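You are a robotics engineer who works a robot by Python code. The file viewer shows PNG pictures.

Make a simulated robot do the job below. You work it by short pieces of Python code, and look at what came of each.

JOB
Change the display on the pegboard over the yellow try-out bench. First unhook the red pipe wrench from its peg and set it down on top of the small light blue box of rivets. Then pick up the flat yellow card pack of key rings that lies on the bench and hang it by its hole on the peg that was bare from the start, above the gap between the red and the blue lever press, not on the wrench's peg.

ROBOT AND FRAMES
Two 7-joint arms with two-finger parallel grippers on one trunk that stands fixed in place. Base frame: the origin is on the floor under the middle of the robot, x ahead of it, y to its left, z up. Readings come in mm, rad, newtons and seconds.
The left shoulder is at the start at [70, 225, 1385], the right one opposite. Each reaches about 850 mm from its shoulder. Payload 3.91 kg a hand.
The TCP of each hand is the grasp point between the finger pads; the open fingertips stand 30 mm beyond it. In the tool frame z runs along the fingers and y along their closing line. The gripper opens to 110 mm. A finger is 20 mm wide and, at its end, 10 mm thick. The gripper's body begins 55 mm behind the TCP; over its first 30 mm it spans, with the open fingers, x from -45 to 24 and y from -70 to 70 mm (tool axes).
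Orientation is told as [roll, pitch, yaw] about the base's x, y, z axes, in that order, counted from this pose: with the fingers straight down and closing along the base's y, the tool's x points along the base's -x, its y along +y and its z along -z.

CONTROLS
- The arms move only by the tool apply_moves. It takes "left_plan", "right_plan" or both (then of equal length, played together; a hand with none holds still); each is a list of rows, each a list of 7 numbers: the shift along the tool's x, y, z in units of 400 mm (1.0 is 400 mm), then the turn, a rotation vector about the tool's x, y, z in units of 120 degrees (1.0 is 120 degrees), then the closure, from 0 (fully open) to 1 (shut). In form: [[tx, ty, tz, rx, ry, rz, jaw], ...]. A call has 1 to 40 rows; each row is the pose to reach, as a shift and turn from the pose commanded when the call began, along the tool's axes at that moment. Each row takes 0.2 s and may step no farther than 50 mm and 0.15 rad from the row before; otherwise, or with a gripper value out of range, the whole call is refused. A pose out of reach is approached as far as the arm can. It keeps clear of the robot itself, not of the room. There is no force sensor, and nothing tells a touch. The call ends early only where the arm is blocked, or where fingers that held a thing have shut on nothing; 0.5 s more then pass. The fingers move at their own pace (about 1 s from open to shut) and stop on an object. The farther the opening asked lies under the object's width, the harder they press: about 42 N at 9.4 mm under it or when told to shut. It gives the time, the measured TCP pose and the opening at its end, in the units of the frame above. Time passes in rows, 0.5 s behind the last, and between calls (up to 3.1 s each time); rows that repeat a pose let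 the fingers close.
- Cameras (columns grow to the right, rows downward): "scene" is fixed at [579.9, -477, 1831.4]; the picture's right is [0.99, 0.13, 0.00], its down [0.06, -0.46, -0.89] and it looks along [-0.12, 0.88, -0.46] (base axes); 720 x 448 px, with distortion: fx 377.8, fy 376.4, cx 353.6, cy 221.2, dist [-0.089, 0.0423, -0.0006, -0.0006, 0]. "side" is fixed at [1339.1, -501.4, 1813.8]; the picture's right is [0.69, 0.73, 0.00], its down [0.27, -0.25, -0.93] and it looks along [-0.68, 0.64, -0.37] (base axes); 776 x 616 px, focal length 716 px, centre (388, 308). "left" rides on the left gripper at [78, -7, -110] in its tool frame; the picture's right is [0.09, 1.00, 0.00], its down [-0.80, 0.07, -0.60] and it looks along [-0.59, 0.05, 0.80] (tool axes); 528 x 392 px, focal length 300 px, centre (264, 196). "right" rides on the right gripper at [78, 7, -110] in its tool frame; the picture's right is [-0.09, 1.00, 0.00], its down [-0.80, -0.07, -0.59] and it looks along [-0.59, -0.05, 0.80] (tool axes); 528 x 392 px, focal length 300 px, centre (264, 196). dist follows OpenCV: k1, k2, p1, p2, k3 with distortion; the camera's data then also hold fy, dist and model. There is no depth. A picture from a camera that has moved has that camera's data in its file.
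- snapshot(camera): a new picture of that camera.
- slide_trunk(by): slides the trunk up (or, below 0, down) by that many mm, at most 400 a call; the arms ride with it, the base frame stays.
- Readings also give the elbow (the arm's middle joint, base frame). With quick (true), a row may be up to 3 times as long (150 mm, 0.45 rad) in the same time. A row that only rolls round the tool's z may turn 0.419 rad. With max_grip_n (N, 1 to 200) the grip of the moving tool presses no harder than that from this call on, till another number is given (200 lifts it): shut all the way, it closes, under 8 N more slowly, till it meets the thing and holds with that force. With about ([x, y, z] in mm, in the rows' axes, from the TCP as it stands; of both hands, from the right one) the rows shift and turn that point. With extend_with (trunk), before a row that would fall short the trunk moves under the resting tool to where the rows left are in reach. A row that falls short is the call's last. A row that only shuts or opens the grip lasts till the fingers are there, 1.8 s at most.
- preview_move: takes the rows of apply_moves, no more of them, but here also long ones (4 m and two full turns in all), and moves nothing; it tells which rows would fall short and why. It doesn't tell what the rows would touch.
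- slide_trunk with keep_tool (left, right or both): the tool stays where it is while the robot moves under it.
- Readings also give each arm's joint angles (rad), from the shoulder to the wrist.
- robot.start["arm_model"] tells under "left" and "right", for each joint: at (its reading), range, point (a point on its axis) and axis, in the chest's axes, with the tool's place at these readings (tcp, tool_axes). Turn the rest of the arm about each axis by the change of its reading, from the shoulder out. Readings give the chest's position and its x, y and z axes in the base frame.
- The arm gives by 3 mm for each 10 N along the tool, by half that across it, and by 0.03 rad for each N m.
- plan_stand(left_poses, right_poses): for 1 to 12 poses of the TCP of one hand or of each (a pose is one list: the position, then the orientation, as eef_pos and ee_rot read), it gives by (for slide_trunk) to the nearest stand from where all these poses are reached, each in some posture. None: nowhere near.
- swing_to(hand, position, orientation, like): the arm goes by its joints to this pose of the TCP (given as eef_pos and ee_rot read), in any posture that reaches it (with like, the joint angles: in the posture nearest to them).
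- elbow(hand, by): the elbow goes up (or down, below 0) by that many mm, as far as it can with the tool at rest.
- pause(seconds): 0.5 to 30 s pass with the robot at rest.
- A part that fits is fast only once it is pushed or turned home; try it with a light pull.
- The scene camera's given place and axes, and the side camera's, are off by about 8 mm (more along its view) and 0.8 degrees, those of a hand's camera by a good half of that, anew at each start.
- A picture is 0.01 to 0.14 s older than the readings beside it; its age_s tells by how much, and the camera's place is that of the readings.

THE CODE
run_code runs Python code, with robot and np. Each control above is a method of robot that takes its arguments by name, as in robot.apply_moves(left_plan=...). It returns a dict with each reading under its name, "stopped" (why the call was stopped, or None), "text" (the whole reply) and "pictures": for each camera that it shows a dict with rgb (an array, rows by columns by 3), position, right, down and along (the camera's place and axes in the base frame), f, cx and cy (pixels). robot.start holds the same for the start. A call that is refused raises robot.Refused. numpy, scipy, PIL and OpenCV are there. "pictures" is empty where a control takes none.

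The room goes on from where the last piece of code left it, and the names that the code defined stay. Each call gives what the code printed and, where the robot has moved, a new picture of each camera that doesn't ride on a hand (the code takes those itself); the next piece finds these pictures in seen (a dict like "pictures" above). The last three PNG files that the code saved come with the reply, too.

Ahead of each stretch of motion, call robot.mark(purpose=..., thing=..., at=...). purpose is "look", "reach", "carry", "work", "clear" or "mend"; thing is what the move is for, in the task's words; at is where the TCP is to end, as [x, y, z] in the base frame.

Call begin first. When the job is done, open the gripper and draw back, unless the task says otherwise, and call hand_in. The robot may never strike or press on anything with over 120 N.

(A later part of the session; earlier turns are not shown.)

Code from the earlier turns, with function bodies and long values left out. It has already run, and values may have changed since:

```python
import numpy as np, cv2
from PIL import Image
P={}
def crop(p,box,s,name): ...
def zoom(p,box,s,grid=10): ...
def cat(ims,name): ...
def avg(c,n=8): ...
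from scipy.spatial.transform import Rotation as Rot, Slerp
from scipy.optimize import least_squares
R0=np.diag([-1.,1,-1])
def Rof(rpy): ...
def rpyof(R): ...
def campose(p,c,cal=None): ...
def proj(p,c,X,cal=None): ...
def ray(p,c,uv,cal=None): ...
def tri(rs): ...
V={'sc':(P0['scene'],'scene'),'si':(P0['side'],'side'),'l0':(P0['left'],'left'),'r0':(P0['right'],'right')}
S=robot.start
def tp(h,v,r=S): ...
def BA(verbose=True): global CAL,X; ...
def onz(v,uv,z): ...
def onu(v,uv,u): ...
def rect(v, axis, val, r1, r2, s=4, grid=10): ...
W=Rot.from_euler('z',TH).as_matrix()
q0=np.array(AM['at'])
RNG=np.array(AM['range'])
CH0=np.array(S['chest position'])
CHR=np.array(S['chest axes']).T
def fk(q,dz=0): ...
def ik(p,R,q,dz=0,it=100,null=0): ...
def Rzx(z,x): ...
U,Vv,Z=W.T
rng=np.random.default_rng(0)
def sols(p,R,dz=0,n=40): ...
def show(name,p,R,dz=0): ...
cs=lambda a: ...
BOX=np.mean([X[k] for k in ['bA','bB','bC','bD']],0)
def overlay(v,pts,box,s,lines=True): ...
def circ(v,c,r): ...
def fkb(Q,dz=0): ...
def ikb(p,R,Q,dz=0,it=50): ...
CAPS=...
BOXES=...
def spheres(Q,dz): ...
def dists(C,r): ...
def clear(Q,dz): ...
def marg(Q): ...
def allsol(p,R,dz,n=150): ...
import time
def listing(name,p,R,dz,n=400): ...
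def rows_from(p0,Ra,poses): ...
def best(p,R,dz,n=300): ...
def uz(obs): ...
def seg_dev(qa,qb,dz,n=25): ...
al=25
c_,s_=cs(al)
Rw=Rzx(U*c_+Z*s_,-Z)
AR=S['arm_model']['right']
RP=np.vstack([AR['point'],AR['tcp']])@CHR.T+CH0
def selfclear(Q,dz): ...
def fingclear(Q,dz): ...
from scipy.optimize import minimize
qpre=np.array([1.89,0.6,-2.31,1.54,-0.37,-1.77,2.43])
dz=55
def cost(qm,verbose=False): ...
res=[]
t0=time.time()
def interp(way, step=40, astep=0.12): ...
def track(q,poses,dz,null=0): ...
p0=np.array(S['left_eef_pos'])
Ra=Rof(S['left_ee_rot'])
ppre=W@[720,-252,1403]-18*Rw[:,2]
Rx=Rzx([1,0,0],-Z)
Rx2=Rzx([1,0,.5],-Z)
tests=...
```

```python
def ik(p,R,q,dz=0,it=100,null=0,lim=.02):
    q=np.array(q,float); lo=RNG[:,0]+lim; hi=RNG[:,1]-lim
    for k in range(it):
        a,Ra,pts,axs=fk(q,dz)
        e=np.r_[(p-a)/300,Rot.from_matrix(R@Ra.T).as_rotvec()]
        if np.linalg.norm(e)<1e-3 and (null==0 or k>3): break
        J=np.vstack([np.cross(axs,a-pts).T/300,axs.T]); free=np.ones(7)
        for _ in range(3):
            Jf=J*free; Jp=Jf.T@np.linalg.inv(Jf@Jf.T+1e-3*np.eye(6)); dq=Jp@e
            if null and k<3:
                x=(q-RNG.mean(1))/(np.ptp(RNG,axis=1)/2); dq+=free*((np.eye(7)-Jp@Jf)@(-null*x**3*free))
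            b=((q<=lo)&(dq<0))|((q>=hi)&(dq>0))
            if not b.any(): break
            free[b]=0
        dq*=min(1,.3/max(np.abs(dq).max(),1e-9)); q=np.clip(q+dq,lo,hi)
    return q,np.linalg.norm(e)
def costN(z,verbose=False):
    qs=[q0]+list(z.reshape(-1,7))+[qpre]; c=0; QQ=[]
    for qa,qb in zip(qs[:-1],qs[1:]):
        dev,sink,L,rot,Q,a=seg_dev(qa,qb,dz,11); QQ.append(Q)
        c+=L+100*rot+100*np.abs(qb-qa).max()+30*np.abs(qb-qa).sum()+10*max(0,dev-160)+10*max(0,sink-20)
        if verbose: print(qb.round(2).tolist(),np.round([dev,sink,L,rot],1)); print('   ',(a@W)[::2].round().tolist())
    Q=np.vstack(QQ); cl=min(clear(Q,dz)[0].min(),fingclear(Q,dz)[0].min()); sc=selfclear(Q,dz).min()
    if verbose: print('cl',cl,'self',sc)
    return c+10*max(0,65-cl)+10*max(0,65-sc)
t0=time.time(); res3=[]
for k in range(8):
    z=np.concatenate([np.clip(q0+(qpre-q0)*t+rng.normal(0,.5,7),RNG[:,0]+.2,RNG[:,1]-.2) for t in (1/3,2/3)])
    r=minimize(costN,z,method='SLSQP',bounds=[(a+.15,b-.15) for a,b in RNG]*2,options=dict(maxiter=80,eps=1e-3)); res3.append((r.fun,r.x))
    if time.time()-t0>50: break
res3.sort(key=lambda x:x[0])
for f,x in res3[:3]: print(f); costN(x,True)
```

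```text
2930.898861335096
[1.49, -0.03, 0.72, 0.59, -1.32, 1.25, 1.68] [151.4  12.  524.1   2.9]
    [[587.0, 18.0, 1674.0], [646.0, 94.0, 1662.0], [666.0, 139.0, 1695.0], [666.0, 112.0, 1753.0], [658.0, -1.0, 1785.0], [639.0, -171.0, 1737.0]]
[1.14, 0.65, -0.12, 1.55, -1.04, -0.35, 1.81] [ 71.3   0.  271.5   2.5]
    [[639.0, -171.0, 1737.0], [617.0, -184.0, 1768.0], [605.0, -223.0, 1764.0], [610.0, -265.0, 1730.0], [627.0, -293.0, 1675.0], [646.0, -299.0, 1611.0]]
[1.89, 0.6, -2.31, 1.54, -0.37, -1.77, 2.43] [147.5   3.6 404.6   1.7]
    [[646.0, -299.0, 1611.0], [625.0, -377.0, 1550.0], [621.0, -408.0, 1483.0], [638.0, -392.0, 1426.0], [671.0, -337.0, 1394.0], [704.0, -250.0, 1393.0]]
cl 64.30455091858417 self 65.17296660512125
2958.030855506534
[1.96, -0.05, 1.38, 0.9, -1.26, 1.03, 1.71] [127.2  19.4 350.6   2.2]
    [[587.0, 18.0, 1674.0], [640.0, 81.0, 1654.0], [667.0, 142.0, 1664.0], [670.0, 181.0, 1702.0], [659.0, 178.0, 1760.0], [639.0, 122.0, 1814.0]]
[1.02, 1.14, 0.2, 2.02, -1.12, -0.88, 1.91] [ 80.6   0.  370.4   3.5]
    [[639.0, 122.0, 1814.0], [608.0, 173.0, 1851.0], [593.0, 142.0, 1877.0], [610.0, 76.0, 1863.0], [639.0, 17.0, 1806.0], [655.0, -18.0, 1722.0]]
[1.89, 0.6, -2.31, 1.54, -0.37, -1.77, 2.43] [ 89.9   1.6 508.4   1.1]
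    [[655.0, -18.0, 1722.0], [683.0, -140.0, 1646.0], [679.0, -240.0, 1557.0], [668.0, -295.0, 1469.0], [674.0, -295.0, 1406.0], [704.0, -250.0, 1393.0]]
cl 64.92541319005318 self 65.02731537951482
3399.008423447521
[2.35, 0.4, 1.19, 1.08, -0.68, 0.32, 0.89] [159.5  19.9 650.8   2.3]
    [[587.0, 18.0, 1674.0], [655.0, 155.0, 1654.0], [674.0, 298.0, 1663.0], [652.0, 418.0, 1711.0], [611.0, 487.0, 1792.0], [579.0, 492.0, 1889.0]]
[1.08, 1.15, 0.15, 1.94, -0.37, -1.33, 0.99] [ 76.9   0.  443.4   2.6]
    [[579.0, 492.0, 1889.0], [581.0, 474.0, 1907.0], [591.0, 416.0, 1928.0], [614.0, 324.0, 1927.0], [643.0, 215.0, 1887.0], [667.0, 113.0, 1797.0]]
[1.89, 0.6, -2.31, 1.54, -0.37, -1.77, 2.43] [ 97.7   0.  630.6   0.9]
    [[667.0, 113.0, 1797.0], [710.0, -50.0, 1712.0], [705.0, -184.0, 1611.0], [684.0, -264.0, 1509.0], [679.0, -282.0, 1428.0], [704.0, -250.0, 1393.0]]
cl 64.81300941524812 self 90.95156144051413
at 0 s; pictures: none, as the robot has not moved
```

```python
def report(name,q,poses,dz,null=0,every=3):
    Q,E=track(q,poses,dz,null); c,nm=clear(Q,dz); El=fkb(Q,dz)[2][:,3]@W; C,r_=spheres(Q,dz); ce,ne=dists(C[:,:16],r_[:16])
    print(name,len(poses),'min cl %.0f'%c.min(),nm[c.argmin()],'elbow %.0f'%ce.min(),ne[ce.argmin()],'maxerr %.3f'%E.max(),'marg %.2f'%marg(Q).min())
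    if every:
      for i in sorted(set(list(range(0,len(Q),every))+[len(Q)-1])): print('  ',i,Q[i].round(2).tolist(),El[i].round(),(poses[i][0]@W).round(),'%.0f'%c[i],nm[i],'%.0f'%ce[i],'%.3f'%E[i])
    return Q[-1]
wr=CAPS.pop('wrench')
al=25;c_,s_=cs(al); psi=8; dirx=np.r_[cs(psi),0]; lat=np.cross(dirx,Z)
Rb=Rzx(-Z*c_+dirx*s_,-dirx); Gb=BOX+12*lat+[0,0,10]; pb=Gb-20*Rb[:,2]
pg=W@[820,-252,1403]-20*Rw[:,2]
for null in (0,.05):
    ev=3 if null==0 else 0
    q=report('app',qpre,interp([(ppre,Rw,0),(pg,Rw,0),(pg-50*U+25*Z,Rw,0)]),dz,null,ev)
    q=report('carry',q,interp([(pg-50*U+25*Z,Rw,0),(pb+90*Z,Rb,0),(pb,Rb,0)]),dz,null,ev)
    be=-8; cb,sb=cs(be); Rp=Rzx(-Z*cb-Vv*sb,Vv); pp=W@[402,55,912]-22*Rp[:,2]; Rh=Rzx(U*cb+Z*sb,-Z); ph=W@[760,50,1480]-22*Rh[:,2]
    Rm=Rzx(-Z*.7+U*.7,Vv*.3-U)
    q=report('topack',q,interp([(pb,Rb,0),(pb+100*Z,Rb,0),(W@[720,-70,1200],Rm,0),(W@[600,90,1150],Rzx(-Z*.9+U*.4,Vv-U*.5),0),(pp+80*Z+20*U,Rp,0),(pp,Rp,0)]),dz,null,ev)
    q=report('topeg',q,interp([(pp,Rp,0),(pp+60*Z,Rp,0),(W@[560,100,1130],Rzx(-Z*.85+U*.5,Vv-U*.5),0),(ph,Rh,0),(ph+70*U,Rh,0)]),dz,null,ev)
CAPS['wrench']=wr
```

```text
app 5 min cl 125 blever elbow 130 blever maxerr 0.000 marg 0.11
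   0 [1.9, 0.57, -2.36, 1.43, -0.36, -1.68, 2.47] [ 492.   38. 1510.] [ 736. -252. 1395.] 125 blever 130 0.000
   3 [1.91, 0.53, -2.42, 1.29, -0.35, -1.55, 2.51] [ 488.   29. 1514.] [ 777. -252. 1407.] 142 wpeg 151 0.000
   4 [1.94, 0.57, -2.37, 1.4, -0.38, -1.62, 2.48] [ 490.   41. 1521.] [ 752. -252. 1420.] 144 wpeg 151 0.000
carry 17 min cl 48 bcol elbow 64 blever maxerr 0.001 marg 0.23
   0 [1.93, 0.62, -2.34, 1.45, -0.4, -1.54, 2.46] [ 494.   53. 1516.] [ 753. -251. 1396.] 138 blever 145 0.000
   3 [1.87, 0.74, -2.23, 1.53, -0.47, -1.26, 2.4] [ 502.   85. 1498.] [ 757. -249. 1325.] 125 blever 138 0.000
   6 [1.8, 0.8, -2.14, 1.49, -0.57, -0.92, 2.36] [ 506.  101. 1480.] [ 761. -248. 1254.] 124 blever 141 0.000
   9 [1.73, 0.78, -2.09, 1.33, -0.66, -0.51, 2.29] [ 507.   93. 1465.] [ 766. -246. 1183.] 101 bcol 151 0.000
   12 [1.6, 0.64, -2.07, 0.96, -0.74, -0.04, 2.17] [ 503.   50. 1439.] [ 770. -244. 1112.] 73 bcol 152 0.000
   15 [1.39, 0.45, -2.1, 0.56, -0.67, 0.2, 2.1] [ 481.   -1. 1381.] [ 771. -243. 1028.] 48 bcol 97 0.000
   16 [1.3, 0.36, -2.12, 0.38, -0.61, 0.28, 2.1] [ 464.  -21. 1352.] [ 771. -243.  998.] 48 bcol 64 0.000
topack 25 min cl 45 bbase elbow 67 rlever maxerr 0.001 marg 0.09
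   0 [1.39, 0.46, -2.07, 0.57, -0.68, 0.19, 2.08] [ 482.    1. 1382.] [ 771. -243. 1032.] 48 bcol 100 0.000
   3 [1.62, 0.71, -2.04, 1.03, -0.83, -0.05, 2.15] [ 506.   69. 1444.] [ 763. -214. 1115.] 65 bcol 164 0.001
   6 [1.8, 1.01, -2.08, 1.53, -0.97, -0.46, 2.33] [ 503.  161. 1471.] [ 737. -128. 1166.] 61 bram 157 0.000
   9 [1.94, 1.27, -2.12, 1.84, -1.13, -0.65, 2.32] [ 480.  236. 1469.] [ 703.  -47. 1193.] 71 bram 132 0.000
   12 [2.01, 1.57, -2.14, 2.02, -1.2, -0.58, 1.88] [ 434.  308. 1438.] [ 651.   21. 1171.] 56 bram 100 0.000
   15 [2.01, 1.84, -2.09, 2.12, -1.34, -0.51, 1.46] [ 380.  354. 1405.] [ 600.   90. 1150.] 73 rlever 73 0.000
   18 [1.91, 1.68, -2.28, 2.2, -1.28, -0.45, 1.49] [ 412.  330. 1422.] [ 511.   71. 1082.] 67 rlever 67 0.000
   21 [1.73, 1.3, -2.44, 2.17, -1.07, -0.35, 1.58] [ 477.  245. 1440.] [ 422.   52. 1014.] 46 barm 94 0.000
   24 [1.47, 1.08, -2.48, 2.0, -0.78, -0.41, 1.59] [ 497.  187. 1409.] [402.  52. 934.] 45 bbase 96 0.000
topeg 22 min cl 25 peg elbow 44 rlever maxerr 0.000 marg 0.09
   0 [1.56, 1.15, -2.48, 2.09, -0.88, -0.41, 1.6] [ 493.  206. 1423.] [402.  52. 964.] 60 barm 95 0.000
   3 [1.85, 1.56, -2.46, 2.26, -1.12, -0.55, 1.54] [ 434.  308. 1430.] [ 455.   68. 1039.] 61 rlever 61 0.000
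   6 [1.97, 1.95, -2.25, 2.3, -1.22, -0.71, 1.4] [ 349.  371. 1391.] [ 534.   92. 1107.] 44 rlever 44 0.000
   9 [2.06, 2.1, -2.05, 2.34, -1.22, -0.73, 1.43] [ 314.  382. 1368.] [ 590.   92. 1189.] 61 rlever 61 0.000
   12 [2.17, 2.1, -1.91, 2.35, -1.21, -0.74, 1.62] [ 322.  376. 1358.] [ 634.   79. 1277.] 77 rlever 77 0.000
   15 [2.27, 1.99, -1.86, 2.29, -1.16, -0.84, 1.84] [ 354.  363. 1369.] [ 679.   67. 1365.] 85 rlever 85 0.000
   18 [2.34, 1.81, -1.86, 2.15, -1.06, -1.0, 2.05] [ 394.  343. 1401.] [ 723.   54. 1454.] 83 rlever 83 0.000
   21 [2.27, 1.66, -1.91, 1.86, -0.68, -0.96, 1.86] [ 420.  323. 1431.] [ 808.   50. 1483.] 25 peg 98 0.000
app 5 min cl 125 blever elbow 130 blever maxerr 0.000 marg 0.11
carry 17 min cl 35 blever elbow 35 blever maxerr 0.001 marg 0.10
topack 25 min cl 6 rlever elbow 6 rlever maxerr 0.000 marg 0.18
topeg 22 min cl 20 rlever elbow 20 rlever maxerr 0.000 marg 0.13
at 0 s; pictures: none, as the robot has not moved
```

```python
QS=list(res3[0][1].reshape(-1,7))+[qpre]
def st(r):
    global last,dz,qc
    last=r; dz=r['chest position'][2]-CH0[2]; qc=np.array(r['left_joint angles'])
    c,nm=clear(qc[None],dz)
    print('t',r['time_s'],'stopped',r['stopped'],'tcp(w)',np.array(r['left_eef_pos'])@W,'w',r['left_gripper_width'],'dz %.1f'%dz,qc.round(2).tolist(),'elb',np.array(r['left_elbow'])@W,'cl %.0f'%c[0],nm[0])
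robot.mark(purpose='reach',thing='red pipe wrench',at=[float(x) for x in pg])
r=robot.slide_trunk(by=55); print(r['text']); st(r)
p,R,_,_=fk(QS[0],dz)
r=robot.swing_to(hand='left',position=p.tolist(),orientation=rpyof(R).tolist(),like=QS[0].tolist()); print(r['text']); st(r); print(QS[0].round(2).tolist())
RD={}
V['l1']=(avg('left',3),'left'); RD['l1']=r; Image.fromarray(V['l1'][0]['rgb']).save('a.png')
```

```text
time_s: 1.2
left_eef_pos: [408.0, 428.8, 1671.0]
left_ee_rot: [-0.001, 0.001, 0.001]
left_gripper_width: 110.0
left_joint angles: [2.838, -0.098, 2.375, 1.072, -0.712, 2.007, 1.749]
left_elbow: [172.9, 208.1, 1718.7]
right_eef_pos: [306.1, 27.1, 1672.5]
right_ee_rot: [0.0, 0.003, 0.001]
right_gripper_width: 110.2
right_joint angles: [2.88, 0.155, -2.07, 1.253, 0.777, 2.011, -1.363]
right_elbow: [158.2, -252.7, 1725.5]
trunk travel left (down, up): [-935.0, 5.0]
chest position: [4.5, 1.8, 1439.9]
chest axes: [[1.0, 0.0, -0.0029], [0.0, 1.0, -0.0011], [0.0029, 0.0011, 1.0]]
t 1.2 stopped None tcp(w) [ 591.7   14.7 1671. ] w 110.0 dz 54.7 [2.84, -0.1, 2.38, 1.07, -0.71, 2.01, 1.75] elb [ 269.4   24.9 1718.7] cl 124 upper
Traceback (most recent call last):
  File "code17", line 11, in <module>
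    r=robot.swing_to(hand='left',position=p.tolist(),orientation=rpyof(R).tolist(),like=QS[0].tolist()); print(r['text']); st(r); print(QS[0].round(2).tolist())
Refused: it found no way there; nothing moved
at 1 s; pictures: scene, side
```

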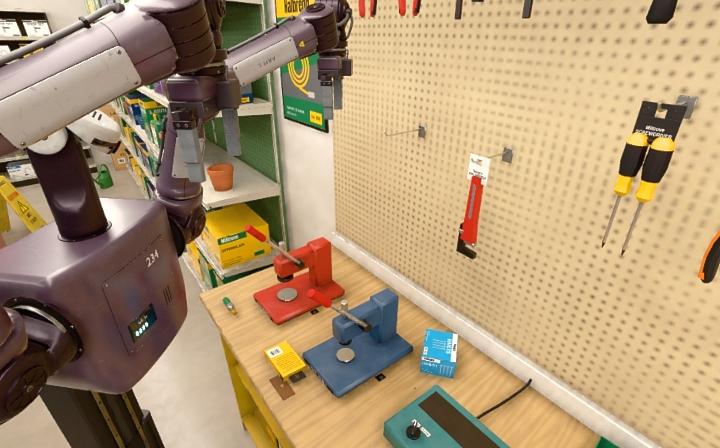

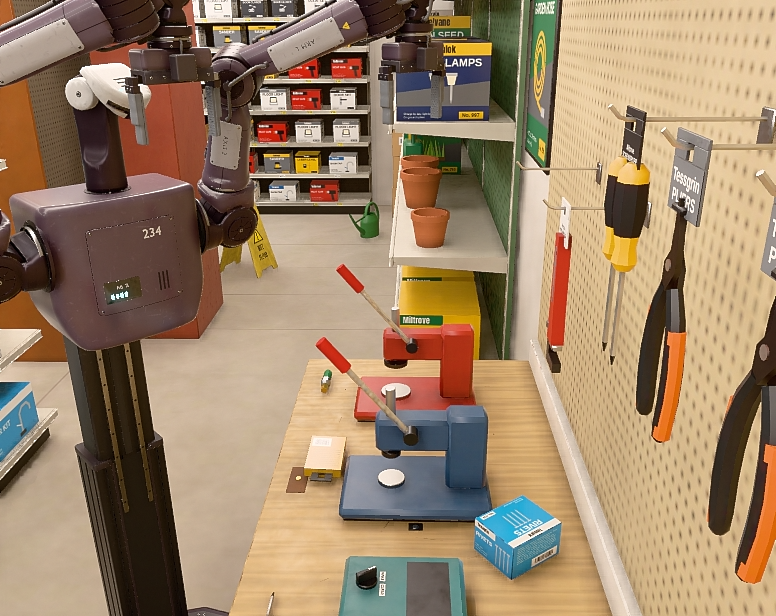

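```python
def costN(z,verbose=False):
    qs=[q0]+list(z.reshape(-1,7))+[qpre]; c=0; QQ=[]
    for qa,qb in zip(qs[:-1],qs[1:]):
        dev,sink,L,rot,Q,a=seg_dev(qa,qb,dz,11); QQ.append(Q)
        c+=L+100*rot+100*np.abs(qb-qa).max()+30*np.abs(qb-qa).sum()+10*max(0,dev-125)+20*max(0,sink-5)
        if verbose: print(qb.round(2).tolist(),np.round([dev,sink,L,rot],1),'self',selfclear(Q,dz).min().round()); print('   ',(a@W)[::2].round().tolist())
    Q=np.vstack(QQ); cl=min(clear(Q,dz)[0].min(),fingclear(Q,dz)[0].min()); sc=selfclear(Q,dz).min()
    if verbose: print('cl',cl,'self',sc)
    return c+10*max(0,60-cl)+15*max(0,85-sc)
print('start self',selfclear(q0[None],dz))
costN(res3[0][1],True)
t0=time.time(); res4=[]
for k in range(8):
    z=res3[k][1] if k<3 else np.clip(res3[k%2][1]+rng.normal(0,.25,14),np.tile(RNG[:,0]+.2,2),np.tile(RNG[:,1]-.2,2))
    r=minimize(costN,z,method='SLSQP',bounds=[(a+.25,b-.25) for a,b in RNG]*2,options=dict(maxiter=100,eps=1e-3)); res4.append((r.fun,r.x))
    if time.time()-t0>50: break
res4.sort(key=lambda x:x[0])
for f,x in res4[:3]: print(f); costN(x,True)
```

```text
start self [91.]
[1.49, -0.03, 0.72, 0.59, -1.32, 1.25, 1.68] [151.4  12.  524.1   2.9] self 65.0
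    [[587.0, 18.0, 1674.0], [646.0, 94.0, 1662.0], [666.0, 139.0, 1695.0], [666.0, 112.0, 1753.0], [658.0, -1.0, 1785.0], [639.0, -171.0, 1737.0]]
[1.14, 0.65, -0.12, 1.55, -1.04, -0.35, 1.81] [ 71.3   0.  271.5   2.5] self 189.0
    [[639.0, -171.0, 1737.0], [617.0, -184.0, 1768.0], [605.0, -223.0, 1764.0], [610.0, -265.0, 1730.0], [627.0, -293.0, 1675.0], [646.0, -299.0, 1610.0]]
[1.89, 0.6, -2.31, 1.54, -0.37, -1.77, 2.43] [147.5   3.6 404.6   1.7] self 171.0
    [[646.0, -299.0, 1610.0], [625.0, -377.0, 1550.0], [621.0, -408.0, 1482.0], [638.0, -392.0, 1426.0], [671.0, -337.0, 1394.0], [704.0, -250.0, 1393.0]]
cl 64.30455091858417 self 65.17296660512125
3000.1354482227057
[2.04, 0.11, 1.09, 0.32, -1.22, 1.55, 1.53] [122.5   0.  343.8   2. ] self 85.0
    [[587.0, 18.0, 1674.0], [634.0, 83.0, 1690.0], [657.0, 133.0, 1725.0], [663.0, 149.0, 1774.0], [661.0, 118.0, 1823.0], [662.0, 39.0, 1849.0]]
[1.16, 0.68, -0.2, 1.44, -1.14, -0.3, 2.01] [124.1   0.  606.5   3.3] self 134.0
    [[662.0, 39.0, 1849.0], [638.0, 46.0, 1884.0], [618.0, -32.0, 1893.0], [625.0, -152.0, 1838.0], [649.0, -256.0, 1714.0], [668.0, -307.0, 1547.0]]
[1.89, 0.6, -2.31, 1.54, -0.37, -1.77, 2.43] [122.8   4.2 318.7   1.8] self 195.0
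    [[668.0, -307.0, 1547.0], [656.0, -370.0, 1497.0], [654.0, -393.0, 1448.0], [664.0, -378.0, 1410.0], [684.0, -328.0, 1390.0], [704.0, -250.0, 1393.0]]
cl 59.1947996187066 self 84.956086349775
3024.4312036680353
[2.14, 0.09, 1.41, 0.7, -1.21, 1.02, 1.75] [118.1   4.3 384.    2.1] self 85.0
    [[587.0, 18.0, 1674.0], [643.0, 89.0, 1670.0], [672.0, 160.0, 1690.0], [676.0, 211.0, 1736.0], [664.0, 223.0, 1799.0], [645.0, 185.0, 1862.0]]
[0.97, 1.0, 0.14, 1.88, -1.21, -0.86, 2.28] [ 87.9   0.  490.4   3.5] self 124.0
    [[645.0, 185.0, 1862.0], [622.0, 207.0, 1882.0], [620.0, 143.0, 1893.0], [652.0, 45.0, 1853.0], [693.0, -35.0, 1756.0], [711.0, -74.0, 1629.0]]
[1.89, 0.6, -2.31, 1.54, -0.37, -1.77, 2.43] [ 92.3   4.9 427.3   1.2] self 184.0
    [[711.0, -74.0, 1629.0], [705.0, -190.0, 1572.0], [682.0, -274.0, 1505.0], [666.0, -312.0, 1440.0], [673.0, -302.0, 1396.0], [704.0, -250.0, 1393.0]]
cl 59.9590978482522 self 84.95709935190828
3033.956985305592
[2.14, 0.09, 1.4, 0.71, -1.21, 0.96, 1.76] [125.    4.5 400.3   2.2] self 85.0
    [[587.0, 18.0, 1674.0], [644.0, 91.0, 1670.0], [673.0, 164.0, 1691.0], [676.0, 217.0, 1740.0], [662.0, 228.0, 1806.0], [641.0, 185.0, 1872.0]]
[0.99, 1.14, 0.3, 1.98, -1.21, -0.78, 2.05] [ 50.4   0.  373.2   3.5] self 125.0
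    [[641.0, 185.0, 1872.0], [623.0, 232.0, 1874.0], [611.0, 203.0, 1884.0], [625.0, 130.0, 1866.0], [651.0, 55.0, 1807.0], [665.0, -1.0, 1716.0]]
[1.89, 0.6, -2.31, 1.54, -0.37, -1.77, 2.43] [ 94.2   1.  522.1   1.2] self 180.0
    [[665.0, -1.0, 1716.0], [694.0, -130.0, 1645.0], [688.0, -238.0, 1559.0], [673.0, -297.0, 1471.0], [676.0, -298.0, 1407.0], [704.0, -250.0, 1393.0]]
cl 60.00607382425348 self 85.07174157201297
at 1 s; pictures: none, as the robot has not moved
```

```python
def swing(q,p=None,R=None):
    p_,R_,_,_=fk(np.array(q),dz)
    if p is None: p,R=p_,R_
    r=robot.swing_to(hand='left',position=[float(x) for x in p],orientation=[float(x) for x in rpyof(R)],like=[float(x) for x in q]); st(r); print('wanted',np.round(q,2).tolist()); return r
QS=list(res4[0][1].reshape(-1,7))+[qpre]
print(rpyof(fk(QS[0],dz)[1]).round(3).tolist())
RD={}
r=swing(QS[0]); print(r['text'])
V['l1']=(avg('left',3),'left'); RD['l1']=r; Image.fromarray(V['l1'][0]['rgb']).save('a.png')
```

```text
[1.808, -0.191, 0.572]
Traceback (most recent call last):
  File "code19", line 9, in <module>
    r=swing(QS[0]); print(r['text'])
  File "code19", line 5, in swing
    r=robot.swing_to(hand='left',position=[float(x) for x in p],orientation=[float(x) for x in rpyof(R)],like=[float(x) for x in q]); st(r); print('wanted',np.round(q,2).tolist()); return r
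Refused: it found no way there; nothing moved
at 1 s; pictures: scene, side
```

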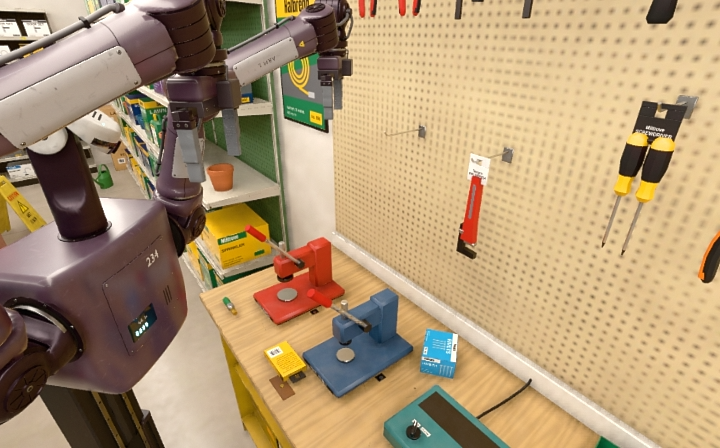

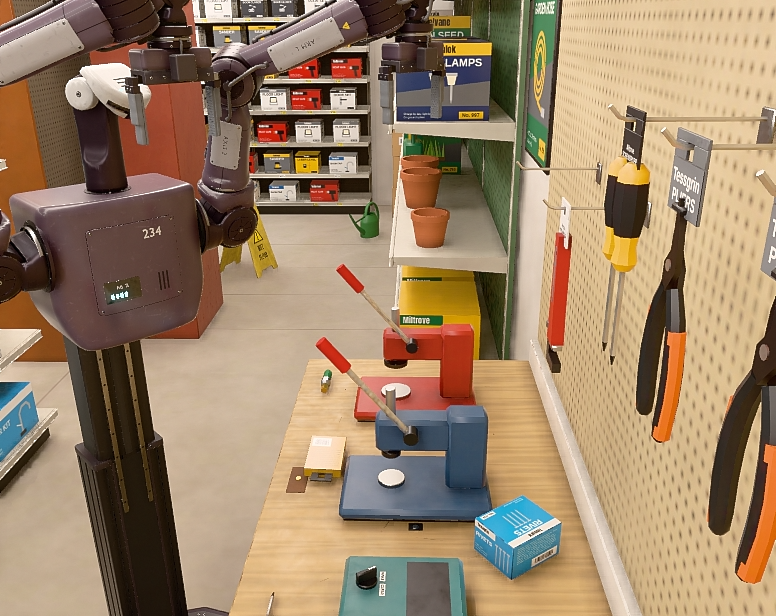

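```python
for q in [QS[0],QS[1],qpre,[1.5,.5,0,.6,0,0,1.],[1.9,.9,-1,.7,0,0,-1.],[1.2,1.2,1,.7,0,0,2.],[1.5,.5,0,.3,0,0,1.],[1.3,0.36,-2.12,0.38,-0.61,0.28,2.1],[1.47,1.08,-2.48,2.0,-0.78,-0.41,1.59],q0]:
    p,R,_,_=fk(np.array(q),dz)
    alt=Rot.from_matrix(R@R0.T).as_euler('XYZ')
    print(np.round(q,2).tolist(),robot.plan_stand(left_poses=[p.tolist()+rpyof(R).tolist()])['text'],'| alt',robot.plan_stand(left_poses=[p.tolist()+alt.tolist()])['text'])
```

```text
[2.04, 0.11, 1.09, 0.32, -1.22, 1.55, 1.53] by: 0.0 | alt by: 0.0
[1.16, 0.68, -0.2, 1.44, -1.14, -0.3, 2.01] by: 0.0 | alt by: None
[1.89, 0.6, -2.31, 1.54, -0.37, -1.77, 2.43] by: 0.0 | alt by: None
[1.5, 0.5, 0.0, 0.6, 0.0, 0.0, 1.0] by: None | alt by: None
[1.9, 0.9, -1.0, 0.7, 0.0, 0.0, -1.0] by: None | alt by: None
[1.2, 1.2, 1.0, 0.7, 0.0, 0.0, 2.0] by: None | alt by: None
[1.5, 0.5, 0.0, 0.3, 0.0, 0.0, 1.0] by: None | alt by: None
[1.3, 0.36, -2.12, 0.38, -0.61, 0.28, 2.1] by: -200.0 | alt by: -200.0
[1.47, 1.08, -2.48, 2.0, -0.78, -0.41, 1.59] by: 0.0 | alt by: 0.0
[2.84, -0.1, 2.37, 1.07, -0.71, 2.01, 1.75] by: 0.0 | alt by: 0.0
at 1 s; pictures: scene, side
```

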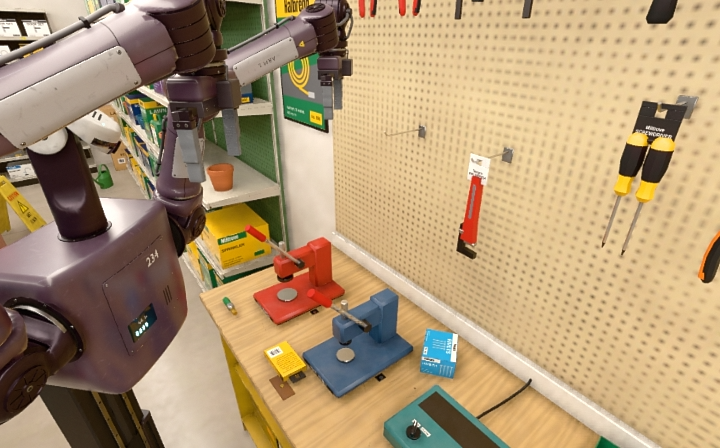

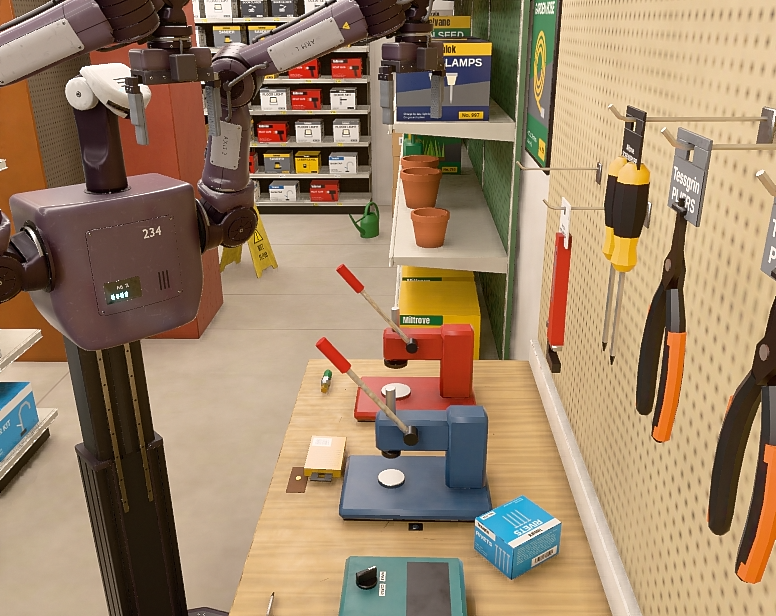

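```python
p0=np.array(last['left_eef_pos']); Ra=Rof(last['left_ee_rot']); SH=fk(q0,dz)[2][1]
def ask(p,R):
    t=robot.preview_move(left_plan=rows_from(p0,Ra,[(p,R,0)]))['text']
    return t[t.find('rad;')+4:][:110]+' | '+robot.plan_stand(left_poses=[p.tolist()+rpyof(R).tolist()])['text']+' | d=%.0f'%np.linalg.norm(p-SH)
for q in [QS[0],QS[1],qpre,res3[0][1][:7],[1.5,.5,0,1.2,0,0,1.],[1.5,.5,0,1.0,0,0,1.],[1.5,.5,0,.8,0,0,1.],[1.5,.5,0,.6,0,0,1.],[1.5,.5,0,.3,0,0,1.],[1.3,0.36,-2.12,0.38,-0.61,0.28,2.1]]:
    p,R,_,_=fk(np.array(q),dz); print(np.round(q,2).tolist(),ask(p,R))
for a_ in (15,20,25,30,35):
    c_,s_=cs(a_); R=Rzx(-Z*c_+dirx*s_,-dirx); print(a_,ask(Gb-20*R[:,2],R))
```

```text
[2.04, 0.11, 1.09, 0.32, -1.22, 1.55, 1.53]  another posture of the arm reaches the last pose; with extend_with the robot looks for a place from which the | by: 0.0 | d=615
[1.16, 0.68, -0.2, 1.44, -1.14, -0.3, 2.01]  another posture of the arm reaches the last pose; with extend_with the robot looks for a place from which the | by: 0.0 | d=629
[1.89, 0.6, -2.31, 1.54, -0.37, -1.77, 2.43]  another posture of the arm reaches the last pose; with extend_with the robot looks for a place from which the | by: 0.0 | d=614
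[1.49, -0.03, 0.72, 0.59, -1.32, 1.25, 1.68]  another posture of the arm reaches the last pose; with extend_with the robot looks for a place from which the | by: 0.0 | d=594
[1.5, 0.5, 0.0, 1.2, 0.0, 0.0, 1.0]  another posture of the arm reaches the last pose; with extend_with the robot looks for a place from which the | by: 0.0 | d=738
[1.5, 0.5, 0.0, 1.0, 0.0, 0.0, 1.0]  another posture of the arm reaches the last pose; with extend_with the robot looks for a place from which the | by: 0.0 | d=774
[1.5, 0.5, 0.0, 0.8, 0.0, 0.0, 1.0]  another posture of the arm reaches the last pose; with extend_with the robot looks for a place from which the | by: 0.0 | d=804
[1.5, 0.5, 0.0, 0.6, 0.0, 0.0, 1.0]  another posture of the arm reaches the last pose; with extend_with the robot looks for a place from which the | by: None | d=827
[1.5, 0.5, 0.0, 0.3, 0.0, 0.0, 1.0]  another posture of the arm reaches the last pose; with extend_with the robot looks for a place from which the | by: None | d=847
[1.3, 0.36, -2.12, 0.38, -0.61, 0.28, 2.1]  another posture of the arm reaches the last pose; with extend_with the robot looks for a place from which the | by: -200.0 | d=798
15  the last pose is in reach with the trunk moved by -50.0 mm; with extend_with the robot looks for a place from | by: -200.0 | d=800
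20  another posture of the arm reaches the last pose; with extend_with the robot looks for a place from which the | by: -200.0 | d=799
25  another posture of the arm reaches the last pose; with extend_with the robot looks for a place from which the | by: -200.0 | d=798
30  another posture of the arm reaches the last pose; with extend_with the robot looks for a place from which the | by: -200.0 | d=797
35  another posture of the arm reaches the last pose; with extend_with the robot looks for a place from which the | by: -300.0 | d=796
at 1 s; pictures: scene, side
```

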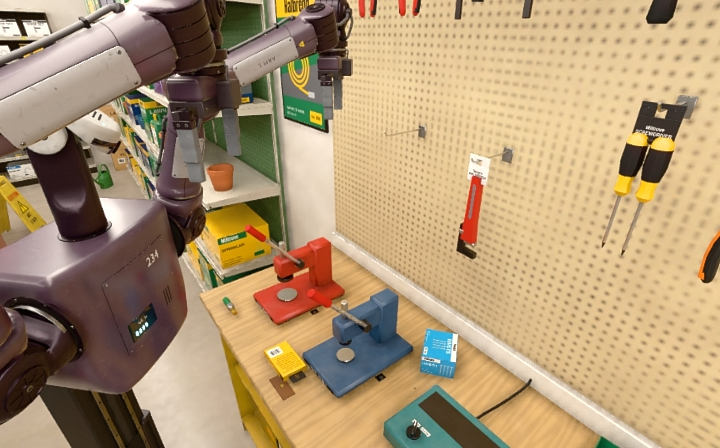

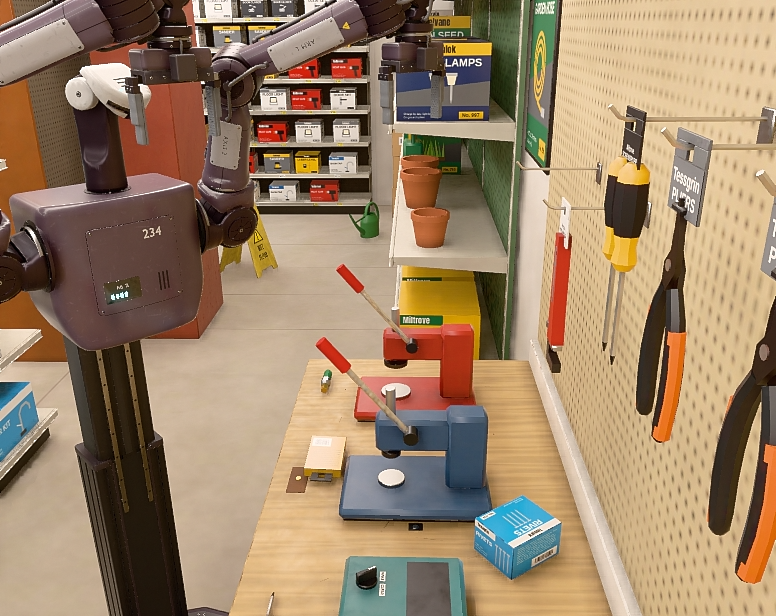

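```python
from scipy.interpolate import BSpline
def basis(nc,n):
    k=3; t=np.r_[[0]*k,np.linspace(0,1,nc-k+1),[1]*k]; return BSpline(t,np.eye(nc),k)(np.linspace(0,1,n))
def nullv(Q,dz):
    a,R,pts,axs=fkb(Q,dz); J=np.concatenate([np.cross(axs,a[:,None]-pts)/300,axs],2).transpose(0,2,1)
    n=np.stack([(-1)**i*np.linalg.det(np.delete(J,i,2)) for i in range(7)],1); m=np.linalg.norm(n,axis=1); return n/m[:,None],m
def design(qa,qb,z0=None,nc=9,n=30,wh=3000,clmin=55,nfev=60,extra=None):
    B=basis(nc,n)
    def path(z): return B@np.vstack([qa,z.reshape(-1,7),qb])
    def res(z):
        Q=path(z); a,R,_,_=fkb(Q,dz); dQ=np.diff(Q,axis=0); nv,m=nullv((Q[1:]+Q[:-1])/2,dz)
        cl=np.minimum(clear(Q,dz)[0],fingclear(Q,dz)[0])
        return np.concatenate([np.diff(a,axis=0).ravel(),250*Rot.from_matrix(R[1:]@R[:-1].transpose(0,2,1)).as_rotvec().ravel(),100*dQ.ravel(),wh*(nv*dQ).sum(1),
            4*np.maximum(0,clmin-cl),4*np.maximum(0,75-selfclear(Q,dz)),600*np.maximum(0,.2-np.minimum(Q-RNG[:,0],RNG[:,1]-Q))[2:].ravel(),400*np.maximum(0,.3-m)])
    if z0 is None: z0=(qa+np.linspace(0,1,nc)[1:-1,None]*(qb-qa)+rng.normal(0,.4,7)*np.sin(np.linspace(0,np.pi,nc))[1:-1,None]).ravel()
    r=least_squares(res,z0,max_nfev=nfev); return r.cost,r.x,path(r.x)
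def summ(Q):
    a,R,pts,_=fkb(Q,dz); nv,m=nullv((Q[1:]+Q[:-1])/2,dz)
    print('L %.0f rot %.2f null %.2f manip %.2f cl %.0f self %.0f'%(np.linalg.norm(np.diff(a,axis=0),axis=1).sum(),Rot.from_matrix(R[1:]@R[:-1].transpose(0,2,1)).magnitude().sum(),(nv*np.diff(Q,axis=0)).sum(),m.min(),min(clear(Q,dz)[0].min(),fingclear(Q,dz)[0].min()),selfclear(Q,dz).min()))
    print('  ',(a@W)[::3].round().astype(int).tolist())
    for null in (0,.03,.1):
        T,E=track(Q[0],[(p,r,0) for p,r in zip(a[1:],R[1:])],dz,null); print('   null',null,T[-1].round(2).tolist(),E.max().round(3))
t0=time.time(); DS=[]
while time.time()-t0<45: DS.append(design(qc,qpre))
DS.sort(key=lambda x:x[0]); print([round(d[0]) for d in DS])
for d in DS[:3]: summ(d[2])
```

```text
[66206, 67855, 68115, 69301, 70719, 71999, 157842, 162297]
L 674 rot 5.99 null 0.01 manip 0.65 cl 46 self 69
   [[586, 18, 1674], [699, 46, 1669], [720, 28, 1681], [730, 7, 1702], [749, -27, 1711], [753, -75, 1709], [723, -117, 1682], [702, -147, 1633], [673, -208, 1570], [681, -241, 1469]]
   null 0 [1.89, 0.6, -2.31, 1.54, -0.37, -1.77, 2.43] 0.001
   null 0.03 [1.91, 0.59, -2.36, 1.55, -0.25, -1.77, 2.35] 0.0
   null 0.1 [1.93, 0.58, -2.41, 1.55, -0.12, -1.76, 2.25] 0.0
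L 873 rot 5.64 null 0.01 manip 0.46 cl 52 self 71
   [[586, 18, 1674], [643, 137, 1689], [633, 173, 1736], [625, 138, 1765], [641, 112, 1770], [652, 61, 1779], [643, -8, 1749], [647, -79, 1698], [653, -177, 1621], [674, -231, 1491]]
   null 0 [1.89, 0.6, -2.3, 1.54, -0.39, -1.77, 2.44] 0.001
   null 0.03 [1.9, 0.6, -2.34, 1.55, -0.29, -1.77, 2.38] 0.0
   null 0.1 [1.92, 0.59, -2.38, 1.55, -0.2, -1.77, 2.31] 0.0
L 878 rot 5.68 null 0.01 manip 0.46 cl 52 self 71
   [[586, 18, 1674], [643, 141, 1694], [629, 171, 1744], [622, 135, 1772], [639, 112, 1778], [647, 59, 1786], [642, -12, 1750], [649, -83, 1698], [658, -179, 1616], [678, -232, 1490]]
   null 0 [1.89, 0.6, -2.31, 1.54, -0.38, -1.77, 2.44] 0.001
   null 0.03 [1.9, 0.6, -2.34, 1.55, -0.28, -1.77, 2.37] 0.0
   null 0.1 [1.92, 0.59, -2.38, 1.55, -0.18, -1.76, 2.3] 0.0
at 1 s; pictures: none, as the robot has not moved
```

```python
def resample(poses,step=42,astep=.135):
    s=[0]
    for (pa,Ra,_),(pb,Rb,_) in zip(poses[:-1],poses[1:]):
        s.append(s[-1]+max(np.linalg.norm(pb-pa)/step,Rot.from_matrix(Ra.T@Rb).magnitude()/astep,1e-6))
    s=np.array(s); n=int(np.ceil(s[-1])); t=np.linspace(0,s[-1],n+1)[1:]; t[-1]=s[-1]
    Rs=Slerp(s,Rot.from_matrix([x[1] for x in poses]))(t).as_matrix(); Pp=np.array([x[0] for x in poses]); J=[x[2] for x in poses]
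    return [(np.array([np.interp(ti,s,Pp[:,k]) for k in range(3)]),Rs[i],np.interp(ti,s,J)) for i,ti in enumerate(t)]
def orth(R): return Rot.from_matrix(R).as_matrix()
def q2poses(Q,pa,Ra,pb,Rb,ja=0,jb=0):
    a,R,_,_=fkb(Q,dz); t=np.linspace(0,1,len(Q)); R=orth(R)
    ea=Rot.from_matrix(Ra@R[0].T).as_rotvec(); eb=Rot.from_matrix(Rb@R[-1].T).as_rotvec()
    return [(a[i]+(1-t[i])*(pa-a[0])+t[i]*(pb-a[-1]),Rot.from_rotvec((1-t[i])*ea+t[i]*eb).as_matrix()@R[i],ja+(jb-ja)*t[i]) for i in range(len(Q))]
CP=np.array([407.7,429.1,1671.]); CR=Rof([-.001,.001,.001]); CJ=0
for k in (0,1):
    Q=basis(9,120)@np.vstack([qc,DS[k][1].reshape(-1,7),qpre])
    ps=resample(q2poses(Q,CP,CR,ppre,Rw)); print(len(ps))
    ps2=resample(q2poses(Q,CP,CR,ppre,Rw),55,.17); print(len(ps2),robot.preview_move(left_plan=rows_from(CP,CR,ps2))['text'])
    report('path',qc,ps,dz)
```

```text
45
36 left hand would fall short: row 20 (row 20: joint 4 at its end (1 is at the shoulder); short by 12.0 mm and 5.358 rad; another posture of the arm reaches the last pose; with extend_with the robot looks for a place from which the rows are in reach)
path 45 min cl 42 upper elbow 43 rlever maxerr 0.001 marg 0.08
   0 [2.73, -0.06, 2.33, 0.97, -0.65, 1.93, 1.76] [ 299.   14. 1710.] [ 627.   27. 1665.] 95 upper 237 0.000
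   3 [2.46, -0.04, 2.08, 0.77, -0.45, 1.83, 1.77] [ 352.  -25. 1668.] [ 694.   44. 1665.] 56 upper 197 0.000
   6 [2.22, -0.05, 1.78, 0.64, -0.29, 1.83, 1.79] [ 382.  -59. 1618.] [ 715.   35. 1672.] 42 upper 193 0.000
   9 [2.01, -0.05, 1.47, 0.6, -0.16, 1.82, 1.77] [ 403.  -79. 1568.] [ 723.   26. 1678.] 70 upper 200 0.000
   12 [1.8, -0.03, 1.15, 0.62, -0.04, 1.75, 1.74] [ 421.  -88. 1517.] [ 728.   19. 1688.] 90 wpeg 163 0.000
   15 [1.59, 0.03, 0.84, 0.71, 0.05, 1.61, 1.69] [ 437.  -84. 1460.] [ 732.    8. 1699.] 53 wrench 133 0.000
   18 [1.37, 0.13, 0.56, 0.85, 0.11, 1.39, 1.62] [ 451.  -63. 1399.] [ 741.  -10. 1708.] 58 wrench 79 0.000
   21 [1.15, 0.28, 0.36, 1.04, 0.1, 1.09, 1.56] [ 461.  -18. 1341.] [ 753.  -31. 1711.] 57 blever 57 0.000
   24 [0.96, 0.44, 0.24, 1.27, 0.03, 0.71, 1.52] [ 465.   40. 1301.] [ 759.  -58. 1711.] 57 peg 90 0.000
   27 [0.8, 0.6, 0.21, 1.52, -0.09, 0.28, 1.53] [ 464.   97. 1283.] [ 750.  -89. 1705.] 63 peg 95 0.000
   30 [0.71, 0.73, 0.2, 1.76, -0.23, -0.21, 1.59] [ 464.  140. 1285.] [ 729. -116. 1687.] 53 rlever 53 0.000
   33 [0.74, 0.81, 0.1, 1.92, -0.32, -0.72, 1.59] [ 471.  156. 1302.] [ 711. -133. 1657.] 45 rlever 45 0.000
   36 [0.92, 0.83, -0.18, 1.95, -0.33, -1.19, 1.5] [ 487.  141. 1331.] [ 698. -162. 1619.] 73 rlever 73 0.000
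   39 [1.28, 0.86, -0.81, 1.86, -0.23, -1.59, 1.52] [ 505.  120. 1393.] [ 670. -219. 1561.] 129 rlever 129 0.001
   42 [1.78, 0.8, -1.85, 1.69, -0.3, -1.73, 2.12] [ 506.   97. 1481.] [ 690. -243. 1447.] 141 wrench 154 0.000
   44 [1.9, 0.6, -2.32, 1.54, -0.33, -1.77, 2.41] [ 494.   45. 1510.] [ 704. -252. 1395.] 109 blever 119 0.001
44
35 left hand would fall short: row 20 (row 20: joint 6 at its end (1 is at the shoulder); short by 11.0 mm and 4.712 rad; another posture of the arm reaches the last pose; with extend_with the robot looks for a place from which the rows are in reach)
path 44 min cl 40 rlever elbow 40 rlever maxerr 0.001 marg 0.09
   0 [2.78, -0.09, 2.3, 1.05, -0.64, 1.92, 1.73] [ 284.   18. 1716.] [ 613.   45. 1667.] 105 upper 249 0.000
   3 [2.57, -0.06, 1.91, 0.95, -0.35, 1.82, 1.65] [ 328.   -8. 1690.] [ 648.  136. 1689.] 65 upper 213 0.000
   6 [2.34, -0.05, 1.54, 0.89, -0.15, 1.82, 1.59] [ 365.  -38. 1649.] [ 643.  169. 1719.] 51 upper 194 0.000
   9 [2.09, -0.06, 1.22, 0.94, -0.01, 1.73, 1.52] [ 391.  -71. 1595.] [ 634.  165. 1744.] 47 upper 195 0.000
   12 [1.8, -0.05, 0.92, 1.07, 0.1, 1.56, 1.45] [ 413.  -95. 1521.] [ 628.  142. 1761.] 59 upper 192 0.000
   15 [1.5, 0.03, 0.68, 1.23, 0.13, 1.32, 1.37] [ 436.  -86. 1435.] [ 633.  121. 1767.] 76 upper 107 0.000
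   18 [1.23, 0.2, 0.54, 1.39, 0.1, 1.06, 1.3] [ 456.  -41. 1360.] [ 645.  109. 1770.] 55 blever 55 0.000
   21 [1.01, 0.37, 0.48, 1.55, 0.01, 0.75, 1.26] [ 463.   21. 1308.] [ 653.   87. 1777.] 57 peg 74 0.000
   24 [0.82, 0.52, 0.48, 1.74, -0.11, 0.39, 1.27] [ 460.   79. 1278.] [ 654.   53. 1779.] 94 peg 111 0.000
   27 [0.68, 0.62, 0.5, 1.94, -0.23, -0.05, 1.31] [ 453.  124. 1266.] [ 649.   12. 1765.] 65 rlever 65 0.000
   30 [0.64, 0.71, 0.44, 2.11, -0.32, -0.56, 1.35] [ 456.  149. 1274.] [ 644.  -26. 1735.] 41 rlever 41 0.000
   33 [0.8, 0.81, 0.16, 2.13, -0.33, -1.06, 1.33] [ 477.  153. 1312.] [ 648.  -80. 1700.] 52 rlever 52 0.000
   36 [1.11, 0.88, -0.4, 2.01, -0.25, -1.45, 1.3] [ 499.  140. 1370.] [ 653. -157. 1645.] 99 rlever 99 0.001
   39 [1.61, 0.93, -1.34, 1.86, -0.25, -1.68, 1.71] [ 508.  133. 1453.] [ 663. -222. 1542.] 155 wpeg 157 0.001
   42 [1.88, 0.72, -2.11, 1.64, -0.33, -1.75, 2.26] [ 501.   80. 1503.] [ 695. -243. 1424.] 127 blever 139 0.000
   43 [1.9, 0.59, -2.33, 1.54, -0.32, -1.77, 2.4] [ 494.   45. 1510.] [ 704. -252. 1395.] 109 blever 119 0.000
at 1 s; pictures: scene, side
```

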